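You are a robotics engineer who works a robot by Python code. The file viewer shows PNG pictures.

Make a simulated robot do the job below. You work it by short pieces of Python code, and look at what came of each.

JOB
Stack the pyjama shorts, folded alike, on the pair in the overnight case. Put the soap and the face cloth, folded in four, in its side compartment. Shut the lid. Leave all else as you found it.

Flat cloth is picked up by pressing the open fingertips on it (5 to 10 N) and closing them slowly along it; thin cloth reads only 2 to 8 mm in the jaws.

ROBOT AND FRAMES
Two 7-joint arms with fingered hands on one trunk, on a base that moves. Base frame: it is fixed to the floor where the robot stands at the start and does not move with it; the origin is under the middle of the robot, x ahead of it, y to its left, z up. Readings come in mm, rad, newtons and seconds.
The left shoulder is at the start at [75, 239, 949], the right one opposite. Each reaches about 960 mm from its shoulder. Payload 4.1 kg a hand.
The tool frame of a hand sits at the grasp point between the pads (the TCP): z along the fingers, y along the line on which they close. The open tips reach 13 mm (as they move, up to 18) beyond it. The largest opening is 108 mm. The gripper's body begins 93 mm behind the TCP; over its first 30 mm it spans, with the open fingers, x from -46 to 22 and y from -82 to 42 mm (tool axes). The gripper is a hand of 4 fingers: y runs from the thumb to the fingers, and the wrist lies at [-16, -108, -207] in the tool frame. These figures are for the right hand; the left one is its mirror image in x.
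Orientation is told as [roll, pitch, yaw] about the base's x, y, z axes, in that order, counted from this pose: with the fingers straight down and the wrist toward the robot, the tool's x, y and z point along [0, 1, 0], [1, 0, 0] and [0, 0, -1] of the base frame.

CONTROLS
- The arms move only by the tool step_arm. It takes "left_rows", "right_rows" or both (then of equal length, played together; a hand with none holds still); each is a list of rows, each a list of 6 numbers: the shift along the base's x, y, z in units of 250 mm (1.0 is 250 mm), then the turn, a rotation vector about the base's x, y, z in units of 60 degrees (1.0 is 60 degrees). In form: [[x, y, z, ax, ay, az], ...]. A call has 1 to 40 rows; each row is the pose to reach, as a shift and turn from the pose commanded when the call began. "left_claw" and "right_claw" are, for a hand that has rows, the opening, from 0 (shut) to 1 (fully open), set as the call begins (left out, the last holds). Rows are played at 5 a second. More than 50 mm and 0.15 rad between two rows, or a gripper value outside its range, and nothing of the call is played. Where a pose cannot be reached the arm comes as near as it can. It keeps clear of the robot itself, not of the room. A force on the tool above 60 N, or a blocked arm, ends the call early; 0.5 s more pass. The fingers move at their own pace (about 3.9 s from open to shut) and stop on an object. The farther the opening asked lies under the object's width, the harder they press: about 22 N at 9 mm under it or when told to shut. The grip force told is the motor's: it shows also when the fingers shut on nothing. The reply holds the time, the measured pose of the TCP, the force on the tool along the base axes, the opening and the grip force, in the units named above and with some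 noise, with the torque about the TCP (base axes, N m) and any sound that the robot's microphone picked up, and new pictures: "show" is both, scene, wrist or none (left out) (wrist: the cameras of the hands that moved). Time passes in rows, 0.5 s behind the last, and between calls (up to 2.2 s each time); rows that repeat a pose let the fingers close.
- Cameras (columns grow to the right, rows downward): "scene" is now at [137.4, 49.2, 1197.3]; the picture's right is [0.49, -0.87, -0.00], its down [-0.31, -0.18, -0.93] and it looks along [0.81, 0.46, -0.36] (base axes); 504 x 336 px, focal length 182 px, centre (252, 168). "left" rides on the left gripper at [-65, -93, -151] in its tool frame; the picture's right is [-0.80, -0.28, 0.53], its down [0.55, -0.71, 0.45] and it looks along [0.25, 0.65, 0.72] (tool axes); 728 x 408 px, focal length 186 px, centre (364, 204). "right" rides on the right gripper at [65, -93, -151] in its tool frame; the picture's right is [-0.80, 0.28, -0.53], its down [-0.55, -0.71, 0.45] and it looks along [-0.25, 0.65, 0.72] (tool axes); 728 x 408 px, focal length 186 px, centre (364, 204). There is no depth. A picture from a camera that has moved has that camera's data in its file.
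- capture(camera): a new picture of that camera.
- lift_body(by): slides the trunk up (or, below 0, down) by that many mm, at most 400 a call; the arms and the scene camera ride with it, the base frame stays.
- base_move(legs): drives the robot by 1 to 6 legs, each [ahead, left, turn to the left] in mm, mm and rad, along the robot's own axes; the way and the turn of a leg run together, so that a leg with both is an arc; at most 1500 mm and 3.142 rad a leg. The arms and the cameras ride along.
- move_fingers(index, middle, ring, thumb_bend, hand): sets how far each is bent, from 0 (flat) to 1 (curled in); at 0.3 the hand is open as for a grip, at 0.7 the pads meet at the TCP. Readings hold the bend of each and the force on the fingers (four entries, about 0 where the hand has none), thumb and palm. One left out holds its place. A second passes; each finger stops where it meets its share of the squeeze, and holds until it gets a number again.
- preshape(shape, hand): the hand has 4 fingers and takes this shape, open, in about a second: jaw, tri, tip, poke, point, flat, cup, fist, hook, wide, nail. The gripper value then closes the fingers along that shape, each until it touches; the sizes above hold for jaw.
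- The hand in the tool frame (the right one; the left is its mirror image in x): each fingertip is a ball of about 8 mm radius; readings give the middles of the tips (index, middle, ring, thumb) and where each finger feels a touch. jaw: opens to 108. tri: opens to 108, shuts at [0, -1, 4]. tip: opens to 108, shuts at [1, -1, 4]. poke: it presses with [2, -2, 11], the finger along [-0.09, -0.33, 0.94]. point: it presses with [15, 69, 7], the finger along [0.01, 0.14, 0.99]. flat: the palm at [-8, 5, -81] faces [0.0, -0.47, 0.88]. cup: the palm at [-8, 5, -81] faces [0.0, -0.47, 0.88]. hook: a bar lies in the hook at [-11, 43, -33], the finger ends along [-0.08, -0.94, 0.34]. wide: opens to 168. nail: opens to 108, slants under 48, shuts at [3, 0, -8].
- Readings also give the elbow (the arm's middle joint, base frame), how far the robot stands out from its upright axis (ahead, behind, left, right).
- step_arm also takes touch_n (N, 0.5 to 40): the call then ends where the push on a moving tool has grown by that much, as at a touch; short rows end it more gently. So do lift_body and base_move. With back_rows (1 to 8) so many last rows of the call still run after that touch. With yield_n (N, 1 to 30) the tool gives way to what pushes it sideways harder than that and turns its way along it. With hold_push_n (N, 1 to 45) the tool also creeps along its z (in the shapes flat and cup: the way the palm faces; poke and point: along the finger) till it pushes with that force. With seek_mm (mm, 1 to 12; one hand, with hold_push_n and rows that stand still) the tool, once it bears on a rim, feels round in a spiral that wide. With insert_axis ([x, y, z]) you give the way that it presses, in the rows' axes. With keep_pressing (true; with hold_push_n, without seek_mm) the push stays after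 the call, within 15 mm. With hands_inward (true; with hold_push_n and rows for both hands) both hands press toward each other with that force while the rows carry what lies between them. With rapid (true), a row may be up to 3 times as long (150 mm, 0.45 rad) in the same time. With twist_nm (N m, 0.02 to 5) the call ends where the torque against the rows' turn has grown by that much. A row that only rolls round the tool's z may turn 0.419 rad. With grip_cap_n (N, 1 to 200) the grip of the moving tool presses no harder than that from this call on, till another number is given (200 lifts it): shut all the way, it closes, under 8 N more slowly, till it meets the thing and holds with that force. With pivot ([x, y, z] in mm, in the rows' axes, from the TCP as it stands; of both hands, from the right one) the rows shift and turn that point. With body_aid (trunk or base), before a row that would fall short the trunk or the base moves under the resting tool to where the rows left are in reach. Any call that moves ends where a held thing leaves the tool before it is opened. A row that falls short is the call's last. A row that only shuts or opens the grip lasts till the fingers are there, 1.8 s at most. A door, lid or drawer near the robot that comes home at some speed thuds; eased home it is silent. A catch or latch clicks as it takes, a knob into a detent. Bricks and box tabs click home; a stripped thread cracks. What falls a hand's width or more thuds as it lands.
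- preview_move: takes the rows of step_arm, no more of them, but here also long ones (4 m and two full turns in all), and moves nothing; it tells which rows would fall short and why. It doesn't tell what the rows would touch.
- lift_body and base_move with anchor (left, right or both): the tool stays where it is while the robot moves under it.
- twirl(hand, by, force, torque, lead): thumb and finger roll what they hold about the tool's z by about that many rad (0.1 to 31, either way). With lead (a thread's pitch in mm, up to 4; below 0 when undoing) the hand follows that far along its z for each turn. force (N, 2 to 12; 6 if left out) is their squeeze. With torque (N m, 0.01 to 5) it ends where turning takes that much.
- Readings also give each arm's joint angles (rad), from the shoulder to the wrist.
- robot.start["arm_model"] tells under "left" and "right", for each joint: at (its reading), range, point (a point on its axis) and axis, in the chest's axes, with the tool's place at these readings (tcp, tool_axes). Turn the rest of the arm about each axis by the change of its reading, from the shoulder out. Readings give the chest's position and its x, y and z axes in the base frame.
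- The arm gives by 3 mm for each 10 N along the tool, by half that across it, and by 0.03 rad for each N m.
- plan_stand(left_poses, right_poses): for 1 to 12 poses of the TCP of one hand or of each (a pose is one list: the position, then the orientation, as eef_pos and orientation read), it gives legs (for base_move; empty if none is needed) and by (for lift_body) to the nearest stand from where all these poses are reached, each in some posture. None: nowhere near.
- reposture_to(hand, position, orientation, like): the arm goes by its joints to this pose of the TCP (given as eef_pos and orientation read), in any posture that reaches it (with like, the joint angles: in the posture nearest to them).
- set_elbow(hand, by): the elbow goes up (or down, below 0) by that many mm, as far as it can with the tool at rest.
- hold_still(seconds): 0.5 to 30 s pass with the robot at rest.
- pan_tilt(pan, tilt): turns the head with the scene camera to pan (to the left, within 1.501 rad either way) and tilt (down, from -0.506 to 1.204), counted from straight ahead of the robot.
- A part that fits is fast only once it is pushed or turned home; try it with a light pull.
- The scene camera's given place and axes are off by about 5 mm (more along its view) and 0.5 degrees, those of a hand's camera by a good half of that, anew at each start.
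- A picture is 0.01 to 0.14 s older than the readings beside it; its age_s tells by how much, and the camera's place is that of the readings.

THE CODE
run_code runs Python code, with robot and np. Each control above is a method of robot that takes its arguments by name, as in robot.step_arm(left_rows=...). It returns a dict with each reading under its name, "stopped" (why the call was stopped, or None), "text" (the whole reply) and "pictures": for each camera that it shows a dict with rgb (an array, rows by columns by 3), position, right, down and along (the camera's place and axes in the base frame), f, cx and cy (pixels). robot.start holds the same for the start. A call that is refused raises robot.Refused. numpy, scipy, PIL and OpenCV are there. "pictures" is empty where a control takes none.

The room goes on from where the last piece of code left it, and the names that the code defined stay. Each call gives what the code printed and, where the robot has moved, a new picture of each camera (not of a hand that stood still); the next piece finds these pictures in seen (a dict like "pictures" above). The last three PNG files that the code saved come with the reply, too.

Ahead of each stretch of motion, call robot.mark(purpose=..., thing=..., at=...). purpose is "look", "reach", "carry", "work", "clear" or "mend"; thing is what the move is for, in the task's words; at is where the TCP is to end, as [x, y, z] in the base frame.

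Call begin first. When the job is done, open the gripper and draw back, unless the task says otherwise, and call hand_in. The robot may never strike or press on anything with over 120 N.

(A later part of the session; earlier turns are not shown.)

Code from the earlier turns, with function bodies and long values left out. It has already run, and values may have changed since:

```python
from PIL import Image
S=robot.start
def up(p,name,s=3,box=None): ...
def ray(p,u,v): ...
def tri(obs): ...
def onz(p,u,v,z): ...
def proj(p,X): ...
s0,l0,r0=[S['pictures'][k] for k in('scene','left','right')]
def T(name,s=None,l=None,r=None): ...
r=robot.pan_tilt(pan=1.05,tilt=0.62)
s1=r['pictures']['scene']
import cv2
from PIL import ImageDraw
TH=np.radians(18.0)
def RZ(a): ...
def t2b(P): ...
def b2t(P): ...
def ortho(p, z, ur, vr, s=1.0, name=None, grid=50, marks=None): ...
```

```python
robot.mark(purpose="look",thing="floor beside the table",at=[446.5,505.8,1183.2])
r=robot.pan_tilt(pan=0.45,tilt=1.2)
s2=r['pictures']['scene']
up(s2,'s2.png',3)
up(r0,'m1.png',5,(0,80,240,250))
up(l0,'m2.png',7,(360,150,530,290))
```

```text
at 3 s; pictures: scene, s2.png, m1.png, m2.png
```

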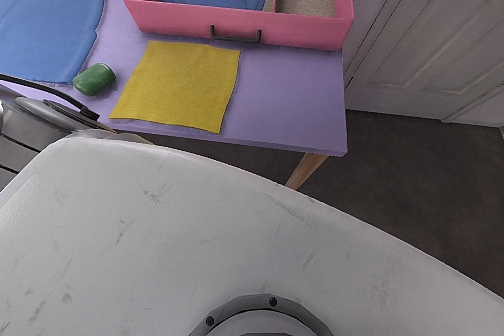

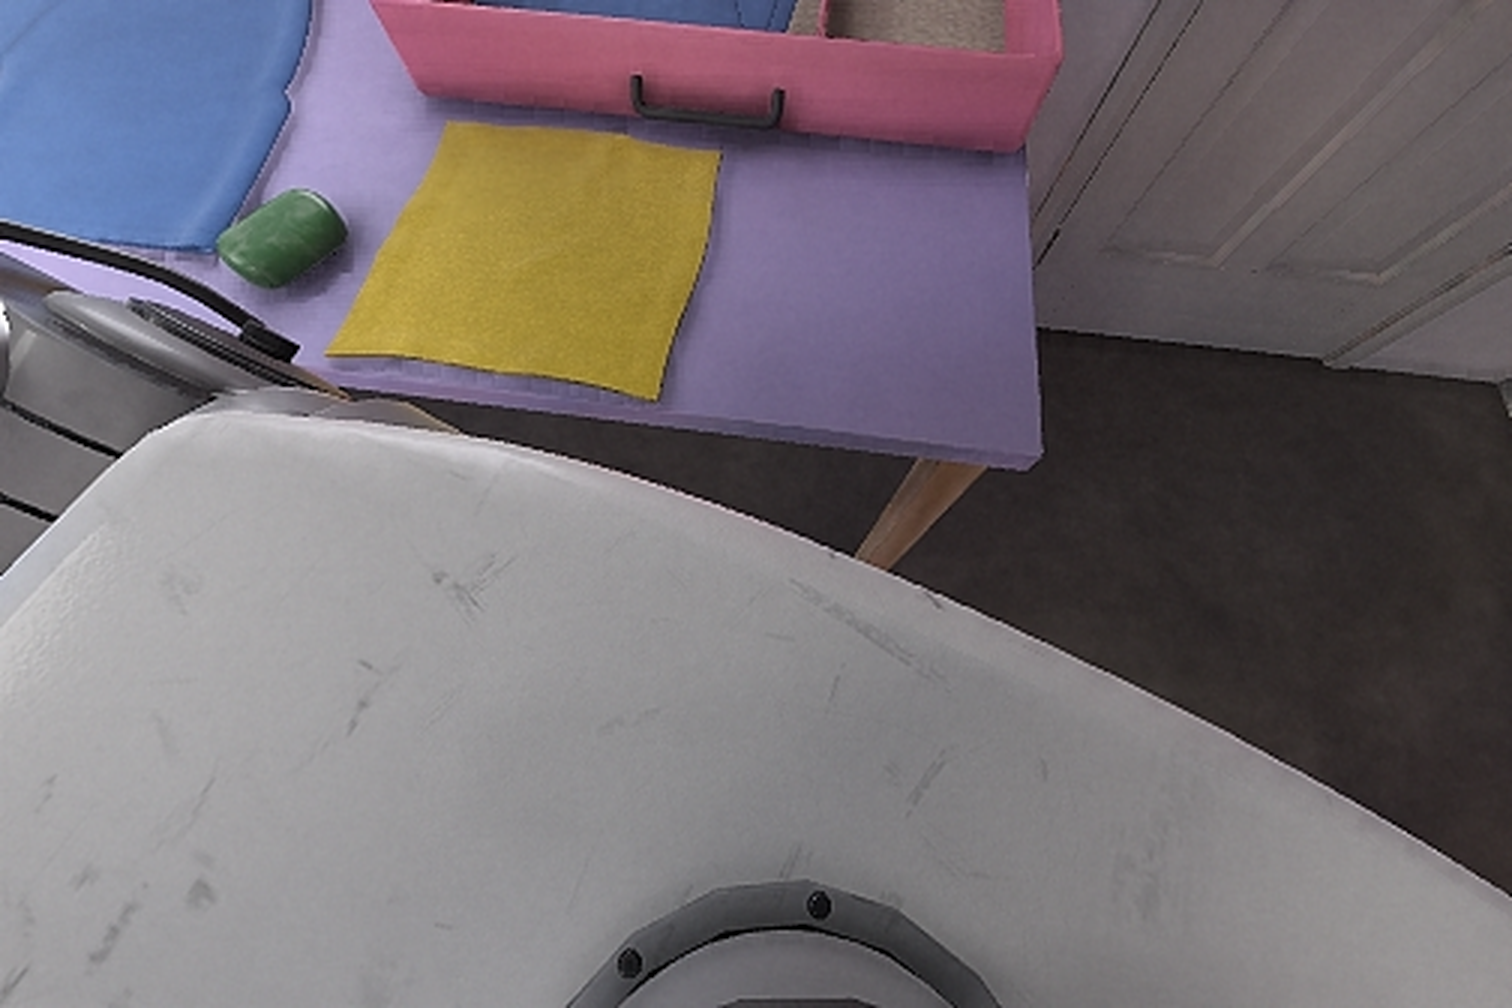

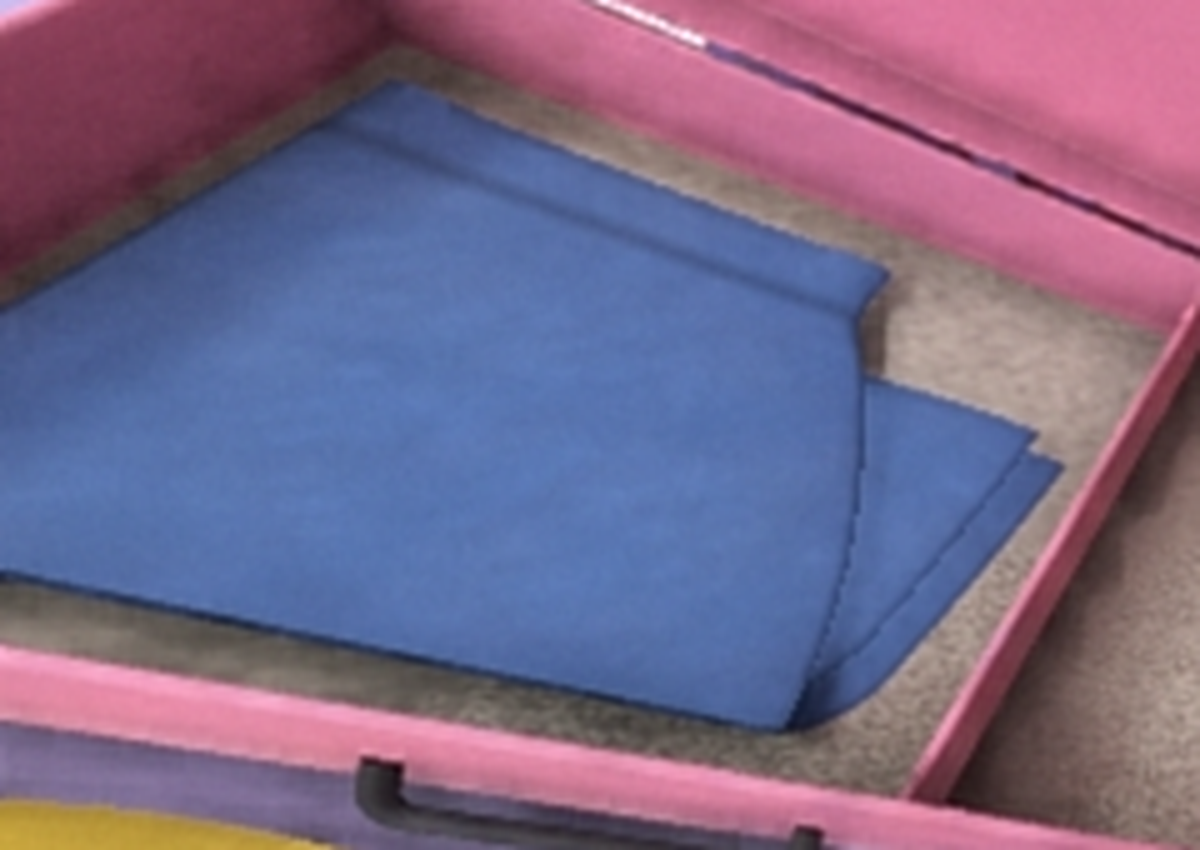

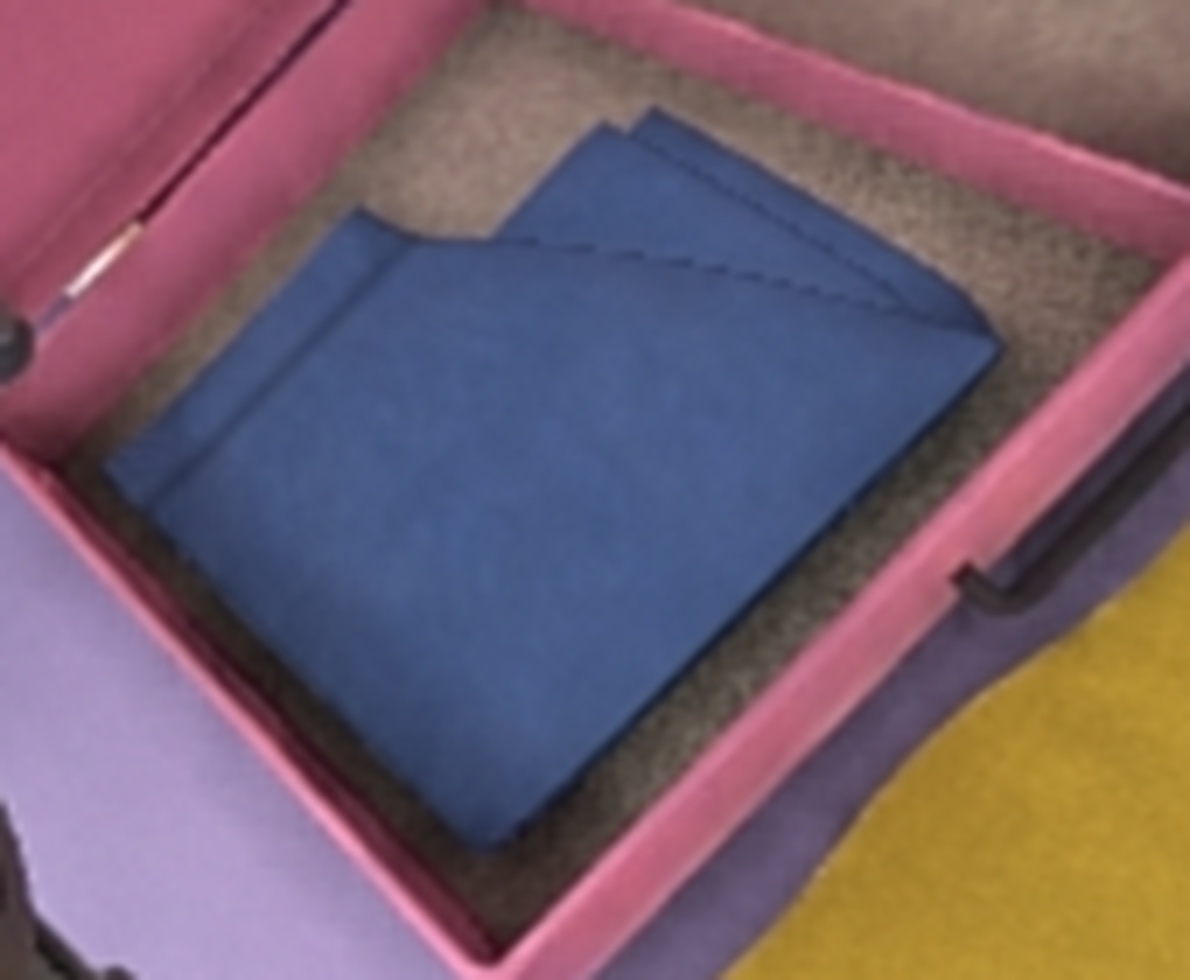

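```python
from scipy.spatial.transform import Rotation as Rot
from scipy.optimize import least_squares
AM=S['arm_model']
def rotm(a,t):
    K=np.array([[0,-a[2],a[1]],[a[2],0,-a[0]],[-a[1],a[0],0]]);return np.eye(3)+np.sin(t)*K+(1-np.cos(t))*K@K
MD={}
for h in AM:
    m=AM[h];ax=np.array(m['axis']);ax/=np.linalg.norm(ax,axis=1)[:,None]
    Rt=np.array(m['tool_axes']).T;U_,_,V_=np.linalg.svd(Rt)
    MD[h]=dict(at=np.array(m['at']),rg=np.array(m['range']),pt=np.array(m['point']),ax=ax,tcp=np.array(m['tcp']),R=U_@V_)
def fk(h,q,jac=False):
    m=MD[h];R=np.eye(3);t=np.zeros(3);pts=[];axs=[]
    for i in range(7):
        pts.append(R@m['pt'][i]+t);axs.append(R@m['ax'][i])
        Ri=rotm(m['ax'][i],q[i]-m['at'][i]);ti=m['pt'][i]-Ri@m['pt'][i]
        t=R@ti+t;R=R@Ri
    p=R@m['tcp']+t;Rt=R@m['R'];pts=np.array(pts);axs=np.array(axs)
    if jac: return p,Rt,pts,np.vstack([np.cross(axs,p-pts).T/300,axs.T])
    return p,Rt,pts
def ik(h,p,R,q0,it=60,pull=0.05):
    m=MD[h];q=np.array(q0,float);mid=m['rg'].mean(1);hw=(m['rg'][:,1]-m['rg'][:,0])/2
    for k in range(it):
        pp,RR,pts,J=fk(h,q,True)
        e=np.r_[(p-pp)/300,Rot.from_matrix(R@RR.T).as_rotvec()]
        n=np.linalg.norm(e)
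        if n>0.3:e*=0.3/n
        Ji=J.T@np.linalg.inv(J@J.T+1e-3*np.eye(6))
        dq=Ji@e
        if k<it-15: dq+=(np.eye(7)-Ji@J)@(-pull*((q-mid)/hw)**5/hw*5)
        q=np.clip(q+dq,m['rg'][:,0]+0.03,m['rg'][:,1]-0.03)
    pp,RR,pts=fk(h,q)
    return q,np.linalg.norm(p-pp),np.linalg.norm(Rot.from_matrix(R@RR.T).as_rotvec()),pts
R0=np.array([[0,1,0],[1,0,0],[0,0,-1.]]).T
def Rt_(yaw=0,pitch=0,roll=0):
    # tool orientation in the table frame; degrees. pitch>0: fingers point forward (along tool y); roll about horizontal tool y
    return RZ(np.radians(yaw))@rotm([0,1,0],-np.radians(pitch))@rotm([1,0,0],np.radians(roll))@R0
for h in MD:
    p,R,pts=fk(h,MD[h]['at']);print(h,np.linalg.norm(pts[3]-pts[1]),np.linalg.norm(pts[5]-pts[3]),R.T@(pts[5]-p),R.T@(pts[6]-p))
def segd(a,b,c,d):
    s=np.linspace(0,1,12)[:,None];P=a+(b-a)*s;Q=c+(d-c)*s
    return np.linalg.norm(P[:,None]-Q[None],axis=2).min()
def sim(stand,paths,q0=None,verbose=False):
    u,v,hd,z=stand;Rc=RZ(np.radians(hd));c=np.array([u,v,z])
    q={h:(MD[h]['at'].copy() if q0 is None else q0[h]) for h in paths};worst=0;clear=1e9;marg=9
    n=len(next(iter(paths.values())))
    for i in range(n):
        ch={}
        for h in paths:
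            p,R=paths[h][i]
            q[h],e,er,pts=ik(h,Rc.T@(np.array(p)-c),Rc.T@R,q[h],it=80 if i==0 else 30)
            worst=max(worst,e+er*300);marg=min(marg,np.min(np.minimum(q[h]-MD[h]['rg'][:,0],MD[h]['rg'][:,1]-q[h])))
            W=pts@Rc.T+c;ch[h]=[W[1],W[3],W[5],np.array(p)]
            if verbose: print(i,h,np.round(q[h],2).tolist(),round(e,1),'elb',W[3])
        if len(ch)==2:
            d=min(segd(ch['left'][a],ch['left'][a+1],ch['right'][b],ch['right'][b+1]) for a in range(3) for b in range(3));clear=min(clear,d)
            if verbose: print('   clear',round(d))
    return round(worst,1),round(clear),round(marg,2)
def arc(u,vc,L,n=7,hf=0.75,z0=803):
    return [np.array([u,vc+L*np.cos(t),z0+hf*L*np.sin(t)]) for t in np.linspace(0,np.pi,n)]
far=arc(838,778,165);near=arc(410,778,275)
for cfg in (2,1):
  for yw in (90,70):
    if cfg==2: paths={'left':[(p,Rt_(-yw)) for p in far],'right':[(p,Rt_(yw)) for p in near]}
    else: paths={'right':[(p,Rt_(yw)) for p in far],'left':[(p,Rt_(-yw)) for p in near]}
    for hd in (0,15):
      for v in (700,780,860):
        for z in (1050,1200):
          st=(50,v,-hd if cfg==2 else hd,z)
          print(cfg,yw,st,sim(st,paths))
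```

```text
left 384.1556195085528 343.3079230079026 [  16.2 -108.2 -206.9] [  16.2  -75.1 -163. ]
right 384.1356791551652 331.88342832988815 [ -16.3 -108.3 -207. ] [ -16.3  -75.1 -163. ]
2 90 (50, 700, 0, 1050) (np.float64(694.9), 254, np.float64(0.03))
2 90 (50, 700, 0, 1200) (np.float64(805.5), 314, np.float64(0.03))
2 90 (50, 780, 0, 1050) (np.float64(767.3), 296, np.float64(0.03))
2 90 (50, 780, 0, 1200) (np.float64(870.4), 348, np.float64(0.03))
2 90 (50, 860, 0, 1050) (np.float64(847.4), 339, np.float64(0.03))
2 90 (50, 860, 0, 1200) (np.float64(944.5), 373, np.float64(0.03))
2 90 (50, 700, -15, 1050) (np.float64(512.2), 155, np.float64(0.03))
2 90 (50, 700, -15, 1200) (np.float64(382.6), 113, np.float64(0.03))
2 90 (50, 780, -15, 1050) (np.float64(589.3), 208, np.float64(0.03))
2 90 (50, 780, -15, 1200) (np.float64(717.6), 275, np.float64(0.03))
2 90 (50, 860, -15, 1050) (np.float64(673.8), 261, np.float64(0.03))
2 90 (50, 860, -15, 1200) (np.float64(790.1), 321, np.float64(0.03))
2 70 (50, 700, 0, 1050) (np.float64(661.4), 228, np.float64(0.03))
2 70 (50, 700, 0, 1200) (np.float64(781.7), 285, np.float64(0.03))
2 70 (50, 780, 0, 1050) (np.float64(744.2), 276, np.float64(0.03))
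2 70 (50, 780, 0, 1200) (np.float64(888.9), 318, np.float64(0.03))
2 70 (50, 860, 0, 1050) (np.float64(911.5), 323, np.float64(0.03))
2 70 (50, 860, 0, 1200) (np.float64(985.5), 359, np.float64(0.03))
2 70 (50, 700, -15, 1050) (np.float64(466.4), 131, np.float64(0.03))
2 70 (50, 700, -15, 1200) (np.float64(60.3), 110, np.float64(0.03))
2 70 (50, 780, -15, 1050) (np.float64(551.3), 189, np.float64(0.03))
2 70 (50, 780, -15, 1200) (np.float64(687.1), 250, np.float64(0.03))
2 70 (50, 860, -15, 1050) (np.float64(644.8), 246, np.float64(0.03))
2 70 (50, 860, -15, 1200) (np.float64(794.4), 296, np.float64(0.03))
1 90 (50, 700, 0, 1050) (np.float64(1224.4), 66, np.float64(0.03))
1 90 (50, 700, 0, 1200) (np.float64(1692.4), 118, np.float64(0.03))
1 90 (50, 780, 0, 1050) (np.float64(1036.3), 104, np.float64(0.03))
1 90 (50, 780, 0, 1200) (np.float64(1490.6), 94, np.float64(0.03))
1 90 (50, 860, 0, 1050) (np.float64(1100.6), 39, np.float64(0.03))
1 90 (50, 860, 0, 1200) (np.float64(1160.0), 35, np.float64(0.03))
1 90 (50, 700, 15, 1050) (np.float64(979.0), 121, np.float64(0.03))
1 90 (50, 700, 15, 1200) (np.float64(1050.4), 149, np.float64(0.03))
1 90 (50, 780, 15, 1050) (np.float64(831.2), 61, np.float64(0.03))
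1 90 (50, 780, 15, 1200) (np.float64(961.3), 103, np.float64(0.03))
1 90 (50, 860, 15, 1050) (np.float64(834.0), 22, np.float64(0.03))
1 90 (50, 860, 15, 1200) (np.float64(1124.2), 56, np.float64(0.03))
1 70 (50, 700, 0, 1050) (np.float64(822.1), 164, np.float64(0.03))
1 70 (50, 700, 0, 1200) (np.float64(1045.7), 134, np.float64(0.03))
1 70 (50, 780, 0, 1050) (np.float64(693.7), 88, np.float64(0.03))
1 70 (50, 780, 0, 1200) (np.float64(945.6), 127, np.float64(0.03))
1 70 (50, 860, 0, 1050) (np.float64(777.6), 49, np.float64(0.03))
1 70 (50, 860, 0, 1200) (np.float64(917.7), 56, np.float64(0.03))
1 70 (50, 700, 15, 1050) (np.float64(727.4), 156, np.float64(0.03))
1 70 (50, 700, 15, 1200) (np.float64(826.1), 199, np.float64(0.03))
1 70 (50, 780, 15, 1050) (np.float64(420.8), 103, np.float64(0.03))
1 70 (50, 780, 15, 1200) (np.float64(885.8), 143, np.float64(0.03))
1 70 (50, 860, 15, 1050) (np.float64(491.0), 48, np.float64(0.03))
1 70 (50, 860, 15, 1200) (np.float64(692.8), 81, np.float64(0.03))
at 3 s; pictures: none, as the robot has not moved
```

```python
rng=np.random.default_rng(0)
def sols(h,stand,p,R,n=25):
    u,v,hd,z=stand;Rc=RZ(np.radians(hd));c=np.array([u,v,z]);out=[]
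    for k in range(n):
        q0=rng.uniform(MD[h]['rg'][:,0],MD[h]['rg'][:,1])
        q,e,er,pts=ik(h,Rc.T@(np.array(p)-c),Rc.T@R,q0,it=70)
        if e<2 and er<0.02:
            mg=np.min(np.minimum(q-MD[h]['rg'][:,0],MD[h]['rg'][:,1]-q))
            out.append((mg,q,pts[3]@Rc.T+c))
    out.sort(key=lambda a:-a[0]);return out
def show(o,k=4):
    print('  n',len(o))
    for mg,q,e in o[:k]:print('   ',round(mg,2),np.round(q,2).tolist(),e)
st=(50,760,-10,1100)
for yw in (90,60,0):
    for nm,h,p,R in (('far start','left',far[0],Rt_(-yw)),('far end','left',far[-1],Rt_(-yw)),('near start','right',near[0],Rt_(yw)),('near mid','right',near[3],Rt_(yw)),('near end','right',near[-1],Rt_(yw))):
        print(yw,nm);show(sols(h,st,p,R),3)
```

```text
90 far start
  n 16
    0.72 [1.15, 0.87, -0.98, 1.0, 1.96, -1.28, -1.17] [ 522.7 1130.2 1052.9]
    0.7 [1.13, 0.86, -0.93, 1.0, 1.92, -1.3, -1.16] [ 521.7 1129.8 1046.8]
    0.66 [1.09, 0.84, -0.83, 1.01, 1.84, -1.35, -1.14] [ 519.8 1127.5 1033.1]
90 far end
  n 6
    0.33 [1.42, 0.14, -0.78, 0.37, 1.59, -1.22, -1.07] [ 533.7  840.6 1062. ]
    0.33 [1.42, 0.14, -0.78, 0.36, 1.58, -1.22, -1.07] [ 533.6  840.5 1061.9]
    0.33 [1.42, 0.14, -0.78, 0.36, 1.58, -1.22, -1.07] [ 533.6  840.5 1061.8]
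90 near start
  n 10
    0.3 [1.34, -0.1, -1.41, 1.75, 1.01, -0.99, 0.41] [449.7 602.7 996.2]
    0.28 [2.09, -0.12, -2.01, 1.67, 0.49, -0.09, 1.6] [ 428.6  681.5 1226.5]
    0.28 [2.09, -0.12, -2.02, 1.66, 0.42, -0.07, 1.67] [ 427.7  682.7 1227.5]
90 near mid
  n 9
    0.4 [2.16, 0.8, -1.89, 2.12, -0.66, 0.42, 2.5] [ 369.5  371.7 1356.6]
    0.4 [2.16, 0.8, -1.9, 2.12, -0.65, 0.42, 2.5] [ 369.1  372.1 1357.3]
    0.38 [2.21, 0.79, -1.97, 2.14, -0.53, 0.37, 2.38] [ 361.7  379.6 1370.6]
90 near end
  n 11
    0.48 [0.39, 0.91, -0.38, 2.03, -1.55, 1.51, 2.21] [181.7 203.9 892.1]
    0.47 [0.48, 1.06, -0.57, 2.04, -1.46, 1.31, 2.2] [186.2 174.9 945. ]
    0.46 [0.75, 1.27, -0.99, 2.06, -1.29, 1.01, 2.13] [ 203.6  149.9 1037.8]
60 far start
  n 13
    1.11 [1.06, 1.03, -1.04, 1.39, 1.68, -0.9, -0.42] [ 489.1 1190.  1052.9]
    0.93 [0.91, 0.93, -0.74, 1.39, 1.49, -1.08, -0.42] [ 481.7 1179.7 1000.3]
    0.88 [1.29, 1.05, -1.68, 1.03, -0.65, 0.72, 2.05] [ 505.  1174.4 1105.3]
60 far end
  n 16
    0.84 [1.33, 0.44, -1.26, 1.09, 1.41, -0.82, 0.02] [ 554.9  955.  1048. ]
    0.66 [1.12, 0.26, -0.69, 1.04, 0.98, -1.14, -0.14] [527.2 920.7 966.6]
    0.58 [1.55, 0.42, -1.99, 0.72, -0.52, 0.58, 2.41] [ 559.1  928.7 1106.6]
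60 near start
  n 7
    0.27 [1.72, -0.13, -1.48, 1.5, -2.08, 0.89, -2.17] [ 456.6  649.3 1119.8]
    0.27 [1.69, -0.13, -1.46, 1.5, -2.1, 0.92, -2.18] [ 457.4  646.8 1112.1]
    0.27 [1.81, -0.13, -1.54, 1.49, -2.03, 0.81, -2.11] [ 451.8  659.9 1148.1]
60 near mid
  n 8
    0.34 [1.89, 0.77, -1.34, 2.18, -1.6, 0.88, -2.42] [ 407.3  353.3 1283.3]
    0.34 [1.9, 0.78, -1.36, 2.18, -1.59, 0.86, -2.42] [ 405.2  354.1 1288.5]
    0.33 [2.12, 0.79, -1.61, 2.18, -1.51, 0.63, -2.42] [ 374.   373.3 1352. ]
60 near end
  n 6
    0.3 [0.24, 0.86, -0.2, 2.2, -1.81, 1.44, 2.7] [138.  214.  863.6]
    0.22 [0.37, 1.13, -0.47, 2.21, -1.72, 1.12, 2.78] [147.1 161.7 953.8]
    0.2 [0.49, 1.25, -0.66, 2.21, -1.68, 0.97, 2.8] [ 156.8  146.9 1000.7]
0 far start
  n 14
    0.84 [1.47, 1.06, -1.72, 1.33, -1.9, 0.74, -2.13] [ 511.2 1159.7 1159.3]
    0.83 [1.09, 1.06, -1.3, 1.68, 0.79, -1.04, 1.28] [ 487.1 1195.  1061.1]
    0.83 [1.38, 1.07, -1.57, 1.33, -1.95, 0.81, -2.17] [ 507.3 1169.6 1138.9]
0 far end
  n 13
    0.74 [1.54, 0.34, -1.54, 0.8, -1.98, 1.02, -2.0] [ 553.4  893.5 1107.3]
    0.74 [1.58, 0.33, -1.64, 0.79, -1.9, 0.98, -1.99] [ 552.6  888.6 1117.6]
    0.73 [1.61, 0.33, -1.72, 0.79, -1.82, 0.94, -1.98] [ 551.5  883.8 1126.6]
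0 near start
  n 2
    0.05 [1.98, -0.35, -1.65, 1.68, 1.13, -1.43, 2.38] [ 402.6  745.2 1160.9]
    0.05 [1.91, -0.35, -1.63, 1.68, 1.09, -1.49, 2.35] [ 409.1  738.3 1141.5]
0 near mid
  n 3
    0.34 [2.42, 0.52, -1.64, 2.17, -1.58, 1.13, -1.12] [ 343.9  507.2 1424.9]
    0.34 [2.24, 0.52, -1.47, 2.17, -1.65, 1.33, -1.13] [ 386.3  485.6 1379.6]
    0.34 [2.09, 0.5, -1.33, 2.17, -1.7, 1.51, -1.16] [ 418.2  474.  1333.6]
0 near end
  n 0
at 3 s; pictures: none, as the robot has not moved
```

```python
def brot(a,t):
    K=np.array([[0,-a[2],a[1]],[a[2],0,-a[0]],[-a[1],a[0],0]]);return np.eye(3)+np.sin(t)[:,None,None]*K+(1-np.cos(t))[:,None,None]*(K@K)
def bfk(h,Q):
    m=MD[h];n=len(Q);R=np.tile(np.eye(3),(n,1,1));t=np.zeros((n,3));pts=np.zeros((n,7,3));axs=np.zeros((n,7,3))
    for i in range(7):
        pts[:,i]=R@m['pt'][i]+t;axs[:,i]=R@m['ax'][i]
        Ri=brot(m['ax'][i],Q[:,i]-m['at'][i]);ti=m['pt'][i]-Ri@m['pt'][i]
        t=np.einsum('nij,nj->ni',R,ti)+t;R=R@Ri
    p=R@m['tcp']+t;Rt=R@m['R']
    J=np.concatenate([np.cross(axs,p[:,None]-pts)/300,axs],2).transpose(0,2,1)
    return p,Rt,pts,J
def bik(h,p,R,Q,it=30,g=0.0):
    m=MD[h];Q=Q.copy();lo,hi=m['rg'][:,0],m['rg'][:,1]
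    for k in range(it):
        pp,RR,pts,J=bfk(h,Q)
        e=np.concatenate([(p-pp)/300,Rot.from_matrix(R@RR.transpose(0,2,1)).as_rotvec()],1)
        n=np.linalg.norm(e,axis=1,keepdims=True);e*=np.minimum(1,0.3/(n+1e-9))
        Ji=J.transpose(0,2,1)@np.linalg.inv(J@J.transpose(0,2,1)+2e-4*np.eye(6))
        dq=np.einsum('nij,nj->ni',Ji,e)
        if g and k<it-4:
            gr=np.exp(-(Q-lo)/0.25)-np.exp(-(hi-Q)/0.25)
            dq+=g*np.einsum('nij,nj->ni',np.eye(7)-Ji@J,gr)
        s=np.minimum(1,0.3/(np.abs(dq).max(1,keepdims=True)+1e-9))
        Q=np.clip(Q+dq*s,lo+0.02,hi-0.02)
    pp,RR,pts,J=bfk(h,Q)
    err=np.linalg.norm(p-pp,axis=1)+300*np.linalg.norm(Rot.from_matrix(R@RR.transpose(0,2,1)).as_rotvec(),axis=1)
    return Q,err,pts
def track(h,stand,path,n=60,Q0=None,g=0.15):
    u,v,hd,z=stand;Rc=RZ(np.radians(hd));c=np.array([u,v,z]);rg=MD[h]['rg']
    Q=rng.uniform(rg[:,0],rg[:,1],(n,7)) if Q0 is None else np.atleast_2d(np.array(Q0,float))
    QQ=[];PP=[];E=[]
    for i,(p,R) in enumerate(path):
        Q,err,pts=bik(h,Rc.T@(np.array(p)-c),Rc.T@R,Q,it=50 if (i==0 and Q0 is None) else 10,g=g)
        QQ.append(Q);PP.append(pts@Rc.T+c);E.append(err)
    QQ=np.array(QQ);PP=np.array(PP);E=np.array(E)
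    mg=np.minimum(QQ-rg[:,0],rg[:,1]-QQ).min((0,2));mg[E.max(0)>4]=-1
    return QQ,PP,E,mg
def best(h,stand,path,sign=None):
    QQ,PP,E,mg=track(h,stand,path);out={}
    for sg in (-1,1):
        m=np.where(np.sign(QQ[0,:,5])==sg,mg,-1);i=m.argmax();out[sg]=(round(float(m[i]),2),QQ[:,i],PP[:,i])
    return out
def clr(Pa,pa,Pb,pb):
    o=[]
    for i in range(len(Pa)):
        A=[Pa[i,1],Pa[i,3],Pa[i,5],pa[i][0]];B=[Pb[i,1],Pb[i,3],Pb[i,5],pb[i][0]]
        o.append(min(segd(A[a],A[a+1],B[b],B[b+1]) for a in range(3) for b in range(3)))
    return round(min(o))
far=arc(838,778,165,13);near=arc(410,778,275,13)
import time;t0=time.time()
for hd in (0,-15):
  for v in (780,860):
    for z in (1100,1200):
      st=(50,v,hd,z)
      pl=[(p,Rt_(-60)) for p in far];bl=best('left',st,pl)
      for yw in (90,70):
        pr=[(p,Rt_(yw)) for p in near];br=best('right',st,pr)
        print(st,yw,'L',bl[-1][0],bl[1][0],'R',br[-1][0],br[1][0],'clr',clr(bl[-1][2],pl,br[-1][2],pr),clr(bl[-1][2],pl,br[1][2],pr))
print(time.time()-t0)
```

```text
(50, 780, 0, 1100) 90 L 0.32 -1.0 R 0.16 -1.0 clr 121 121
(50, 780, 0, 1100) 70 L 0.32 -1.0 R -1.0 -1.0 clr 135 135
(50, 780, 0, 1200) 90 L -1.0 -1.0 R 0.12 -1.0 clr 212 191
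(50, 780, 0, 1200) 70 L -1.0 -1.0 R -1.0 -1.0 clr 203 203
(50, 860, 0, 1100) 90 L -1.0 -1.0 R 0.16 -1.0 clr 142 142
(50, 860, 0, 1100) 70 L -1.0 -1.0 R -1.0 -1.0 clr 153 153
(50, 860, 0, 1200) 90 L -1.0 -1.0 R 0.13 0.02 clr 76 152
(50, 860, 0, 1200) 70 L -1.0 -1.0 R -1.0 -1.0 clr 167 167
(50, 780, -15, 1100) 90 L 0.95 0.43 R 0.04 0.25 clr 175 175
(50, 780, -15, 1100) 70 L 0.95 0.43 R 0.15 -1.0 clr 158 208
(50, 780, -15, 1200) 90 L 0.82 0.54 R 0.13 0.13 clr 202 202
(50, 780, -15, 1200) 70 L 0.82 0.54 R -1.0 -1.0 clr 255 255
(50, 860, -15, 1100) 90 L 0.74 0.44 R 0.29 0.35 clr 224 224
(50, 860, -15, 1100) 70 L 0.74 0.44 R 0.15 -1.0 clr 209 209
(50, 860, -15, 1200) 90 L 0.5 0.08 R 0.3 0.3 clr 250 250
(50, 860, -15, 1200) 70 L 0.5 0.08 R -1.0 -1.0 clr 283 283
2.317232370376587
at 3 s; pictures: none, as the robot has not moved
```

```python
for u in (0,40):
 for hd in (-18,-28):
  for v in (850,920):
    for z in (1100,1180):
      st=(u,v,hd,z)
      o=[]
      for yw in (90,75,60):
        pl=[(p,Rt_(-yw)) for p in far];bl=best('left',st,pl);o.append(bl[-1][0])
      pr=[(p,Rt_(90)) for p in near];br=best('right',st,pr)
      print(st,'L',o,'R',br[-1][0],br[1][0],'clr',clr(bl[-1][2],pl,br[-1][2],pr),clr(bl[-1][2],pl,br[1][2],pr))
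```

```text
(0, 850, -18, 1100) L [-1.0, -1.0, 0.38] R 0.27 0.38 clr 207 207
(0, 850, -18, 1180) L [-1.0, -1.0, -1.0] R 0.22 0.28 clr 227 228
(0, 920, -18, 1100) L [-1.0, -1.0, -1.0] R 0.27 0.53 clr 143 143
(0, 920, -18, 1180) L [-1.0, -1.0, -1.0] R 0.23 0.45 clr 195 195
(0, 850, -28, 1100) L [-1.0, 0.77, 0.99] R 0.24 0.22 clr 194 194
(0, 850, -28, 1180) L [-1.0, 0.46, 0.83] R 0.18 0.15 clr 221 221
(0, 920, -28, 1100) L [-1.0, -1.0, 0.6] R 0.39 0.39 clr 234 235
(0, 920, -28, 1180) L [-1.0, -1.0, -1.0] R 0.36 0.33 clr 228 228
(40, 850, -18, 1100) L [-1.0, 0.71, 0.85] R 0.14 0.36 clr 214 214
(40, 850, -18, 1180) L [-1.0, -1.0, 0.74] R 0.27 0.27 clr 238 238
(40, 920, -18, 1100) L [-1.0, -1.0, 0.4] R 0.38 0.23 clr 126 126
(40, 920, -18, 1180) L [-1.0, -1.0, -1.0] R 0.18 0.41 clr 298 298
(40, 850, -28, 1100) L [0.71, 0.78, 0.81] R 0.26 0.22 clr 185 185
(40, 850, -28, 1180) L [0.68, 0.97, 0.86] R 0.2 0.15 clr 204 204
(40, 920, -28, 1100) L [-1.0, 0.8, 0.84] R 0.28 0.38 clr 220 220
(40, 920, -28, 1180) L [-1.0, 0.54, 0.77] R 0.26 0.3 clr 240 240
at 3 s; pictures: none, as the robot has not moved
```

```python
def overlay(p,lines,name,s=3,box=None,pts=None):
    im=Image.fromarray(np.asarray(p['rgb']).astype(np.uint8));x0=y0=0
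    if box: im=im.crop(box);x0,y0=box[:2]
    im=im.resize((int(im.width*s),int(im.height*s)),Image.LANCZOS);d=ImageDraw.Draw(im)
    for L in lines:
        q=(proj(p,t2b(np.array(L,float)))-[x0,y0])*s
        d.line([tuple(a) for a in q],fill=(0,255,0),width=1)
    for P in (pts or []):
        a=(proj(p,t2b(np.array(P,float)))-[x0,y0])*s;d.ellipse([a[0]-3,a[1]-3,a[0]+3,a[1]+3],outline=(255,0,0))
    im.save(name)
legs=[[(360,v,0),(360,v,760)] for v in (-105,200,400,600,800,1000,1200,1500)]
overlay(s1,legs,'a.png');overlay(s2,legs,'b.png')
print(s2['position'])
for z in (790,):
    print(b2t(onz(s1,665/3,291/3,z)),b2t(onz(s1,490/3,338/3,z)))
```

```text
[ 104.9   26.8 1129.3]
[1072.1 1233.5  790. ] [ 585.8 1221.1  790. ]
at 3 s; pictures: a.png, b.png
```

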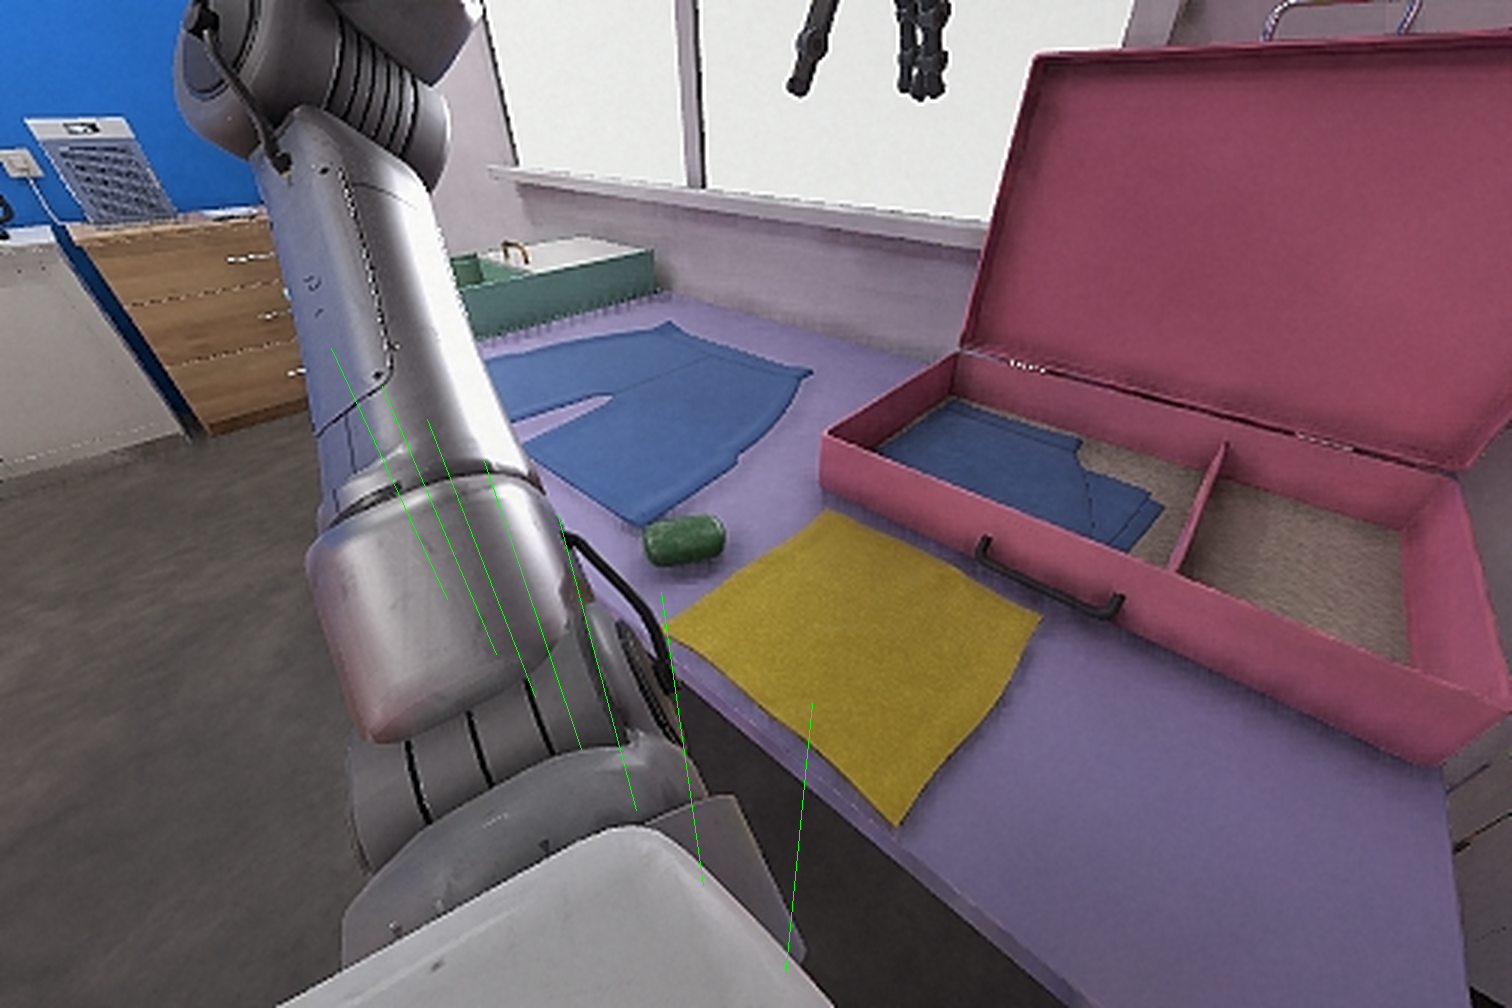

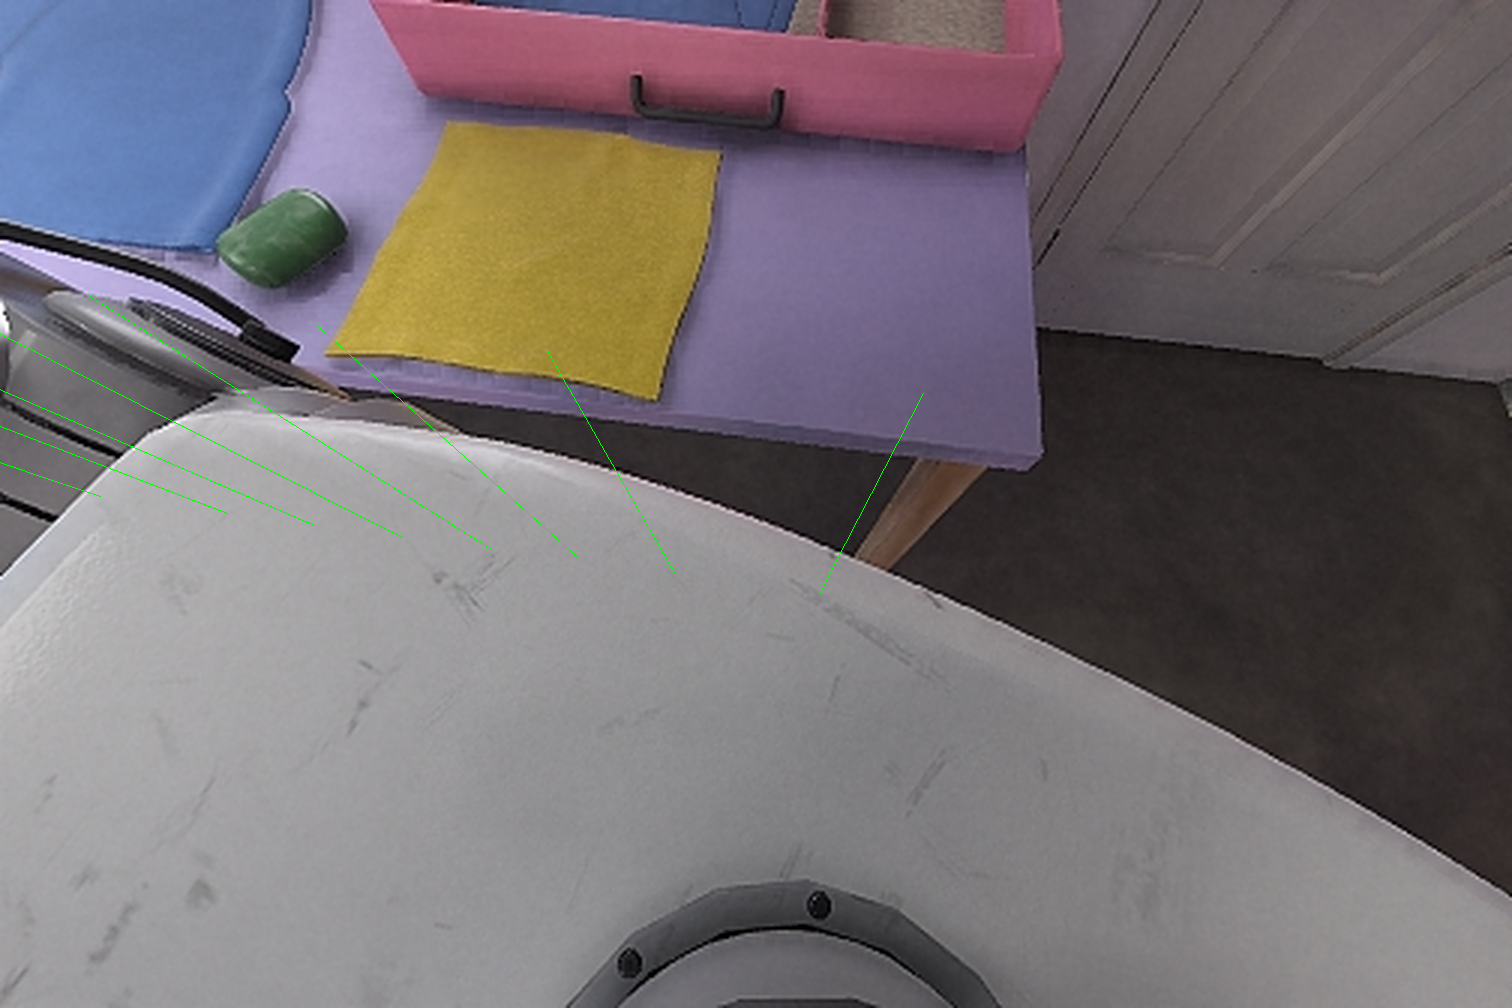

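```python
LAST={}
def keep(r):
    LAST.update({k:v for k,v in r.items() if k not in('pictures',)});return r
def brief(r,hands=('left','right')):
    keep(r)
    print('t',r.get('time_s'),'stopped',r.get('stopped'))
    for h in hands:
        if h+'_eef_pos' in r:
            print(' ',h,'T',b2t(r[h+'_eef_pos']),'ori',np.round(r[h+'_orientation'],3).tolist(),'F',b2t(r[h+'_ft_force']),'w',r[h+'_gripper_width'],'g',r[h+'_grip_force'],'ff',r[h+'_finger forces'],'q',np.round(r[h+'_joint angles'],2).tolist())
    known=('time_s','left_','right_','trunk travel','robot x','stands out','chest ','head pan')
    for ln in r['text'].split('\n'):
        if not ln.startswith(known): print('  >',ln)
def stand():
    x,y,a=LAST['robot x, y, heading'];p=b2t([x,y,0]);return (p[0],p[1],np.degrees(a-TH),LAST['chest position'][2])
def leg(u,v,hd):
    # straight leg to a table-frame stand (turn runs together, arc corrected)
    x,y,a=LAST['robot x, y, heading'];g=t2b([u,v,0]);da=np.radians(hd)+TH-a
    d=RZ(-a)@np.array([g[0]-x,g[1]-y,0])
    if abs(da)>1e-3:
        d=RZ(-da/2)@d*(da/2)/np.sin(da/2)
    return [float(d[0]),float(d[1]),float(da)]
keep(r)
robot.mark(purpose="reach",thing="pyjama shorts",at=t2b([838,943,900]).tolist())
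robot.pan_tilt(pan=0.6,tilt=0.85)
brief(robot.lift_body(by=190))
r=robot.base_move(legs=[leg(10,430,-18)]);brief(r);print(stand(),r['stands out'])
s3=r['pictures']['scene']
overlay(s3,[[(335,v,0),(335,v,760)] for v in (600,800,1000,1200)],'a.png')
```

```text
t 6.9 stopped None
  left T [ 581.5  343.6 1372.4] ori [0.002, 0.007, 0.0] F [-0.9 -0.2  0.9] w 107.6 g 0.0 ff [0.0, 0.0, 0.0, 0.0, 0.0, 0.0] q [0.24, 2.14, 0.52, 1.62, 2.05, -1.59, 0.37]
  right T [ 523.  -216.7 1410.2] ori [0.0, 0.004, 0.0] F [ 0.1 -0.6  0. ] w 107.9 g 0.1 ff [0.0, 0.0, 0.1, 0.0, 0.0, 0.0] q [2.34, 0.86, -1.34, 1.14, -1.41, 1.72, -2.32]
t 10.2 stopped None
  left T [ 586.4  766.4 1373.2] ori [0.0, 0.007, 0.009] F [-1.1  0.1 -0.4] w 107.6 g 0.0 ff [0.0, 0.0, 0.0, 0.0, 0.0, 0.0] q [0.24, 2.14, 0.52, 1.61, 2.06, -1.59, 0.37]
  right T [ 532.1  206.  1410.8] ori [0.0, 0.003, 0.007] F [ 0.1  0.7 -0.1] w 107.9 g 0.0 ff [0.1, 0.0, 0.0, 0.0, 0.0, 0.0] q [2.34, 0.86, -1.34, 1.14, -1.41, 1.72, -2.32]
(np.float64(10.321563339323987), np.float64(419.1238424740739), np.float64(-17.427042204869178), 1138.0) [650.0, 290.0, 640.0, 390.0]
at 10 s; pictures: scene, right, left, a.png
```

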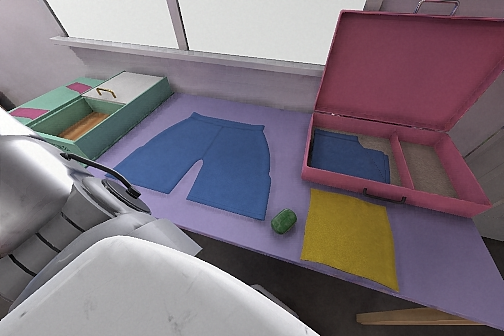

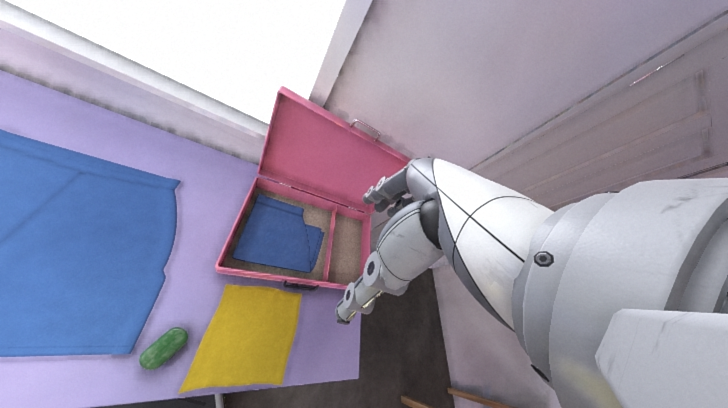

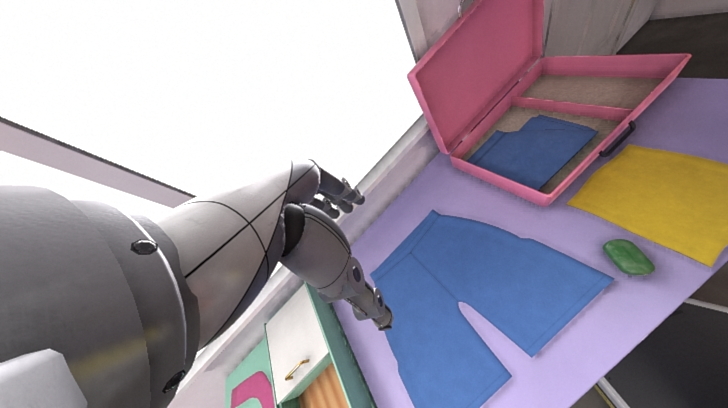

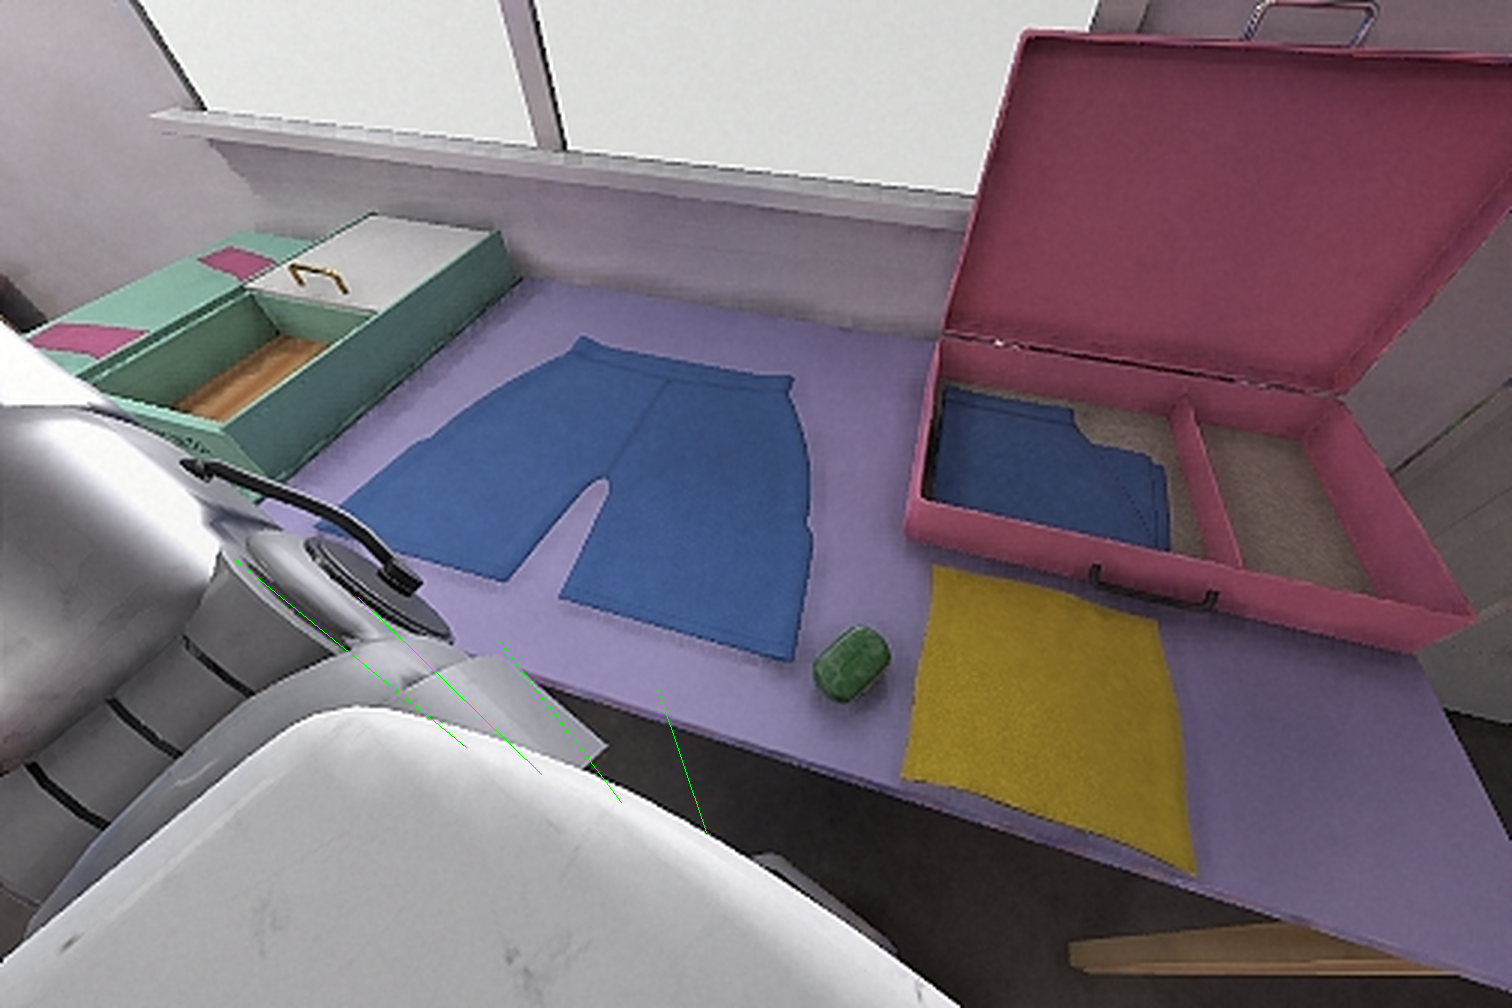

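```python
l3,r3=seen['left'],seen['right']
up(l3,'a.png',4,(360,40,728,408));up(r3,'b.png',4,(0,70,400,408));up(s3,'c.png',4,(90,0,504,310))
```

```text
at 10 s; pictures: a.png, b.png, c.png
```

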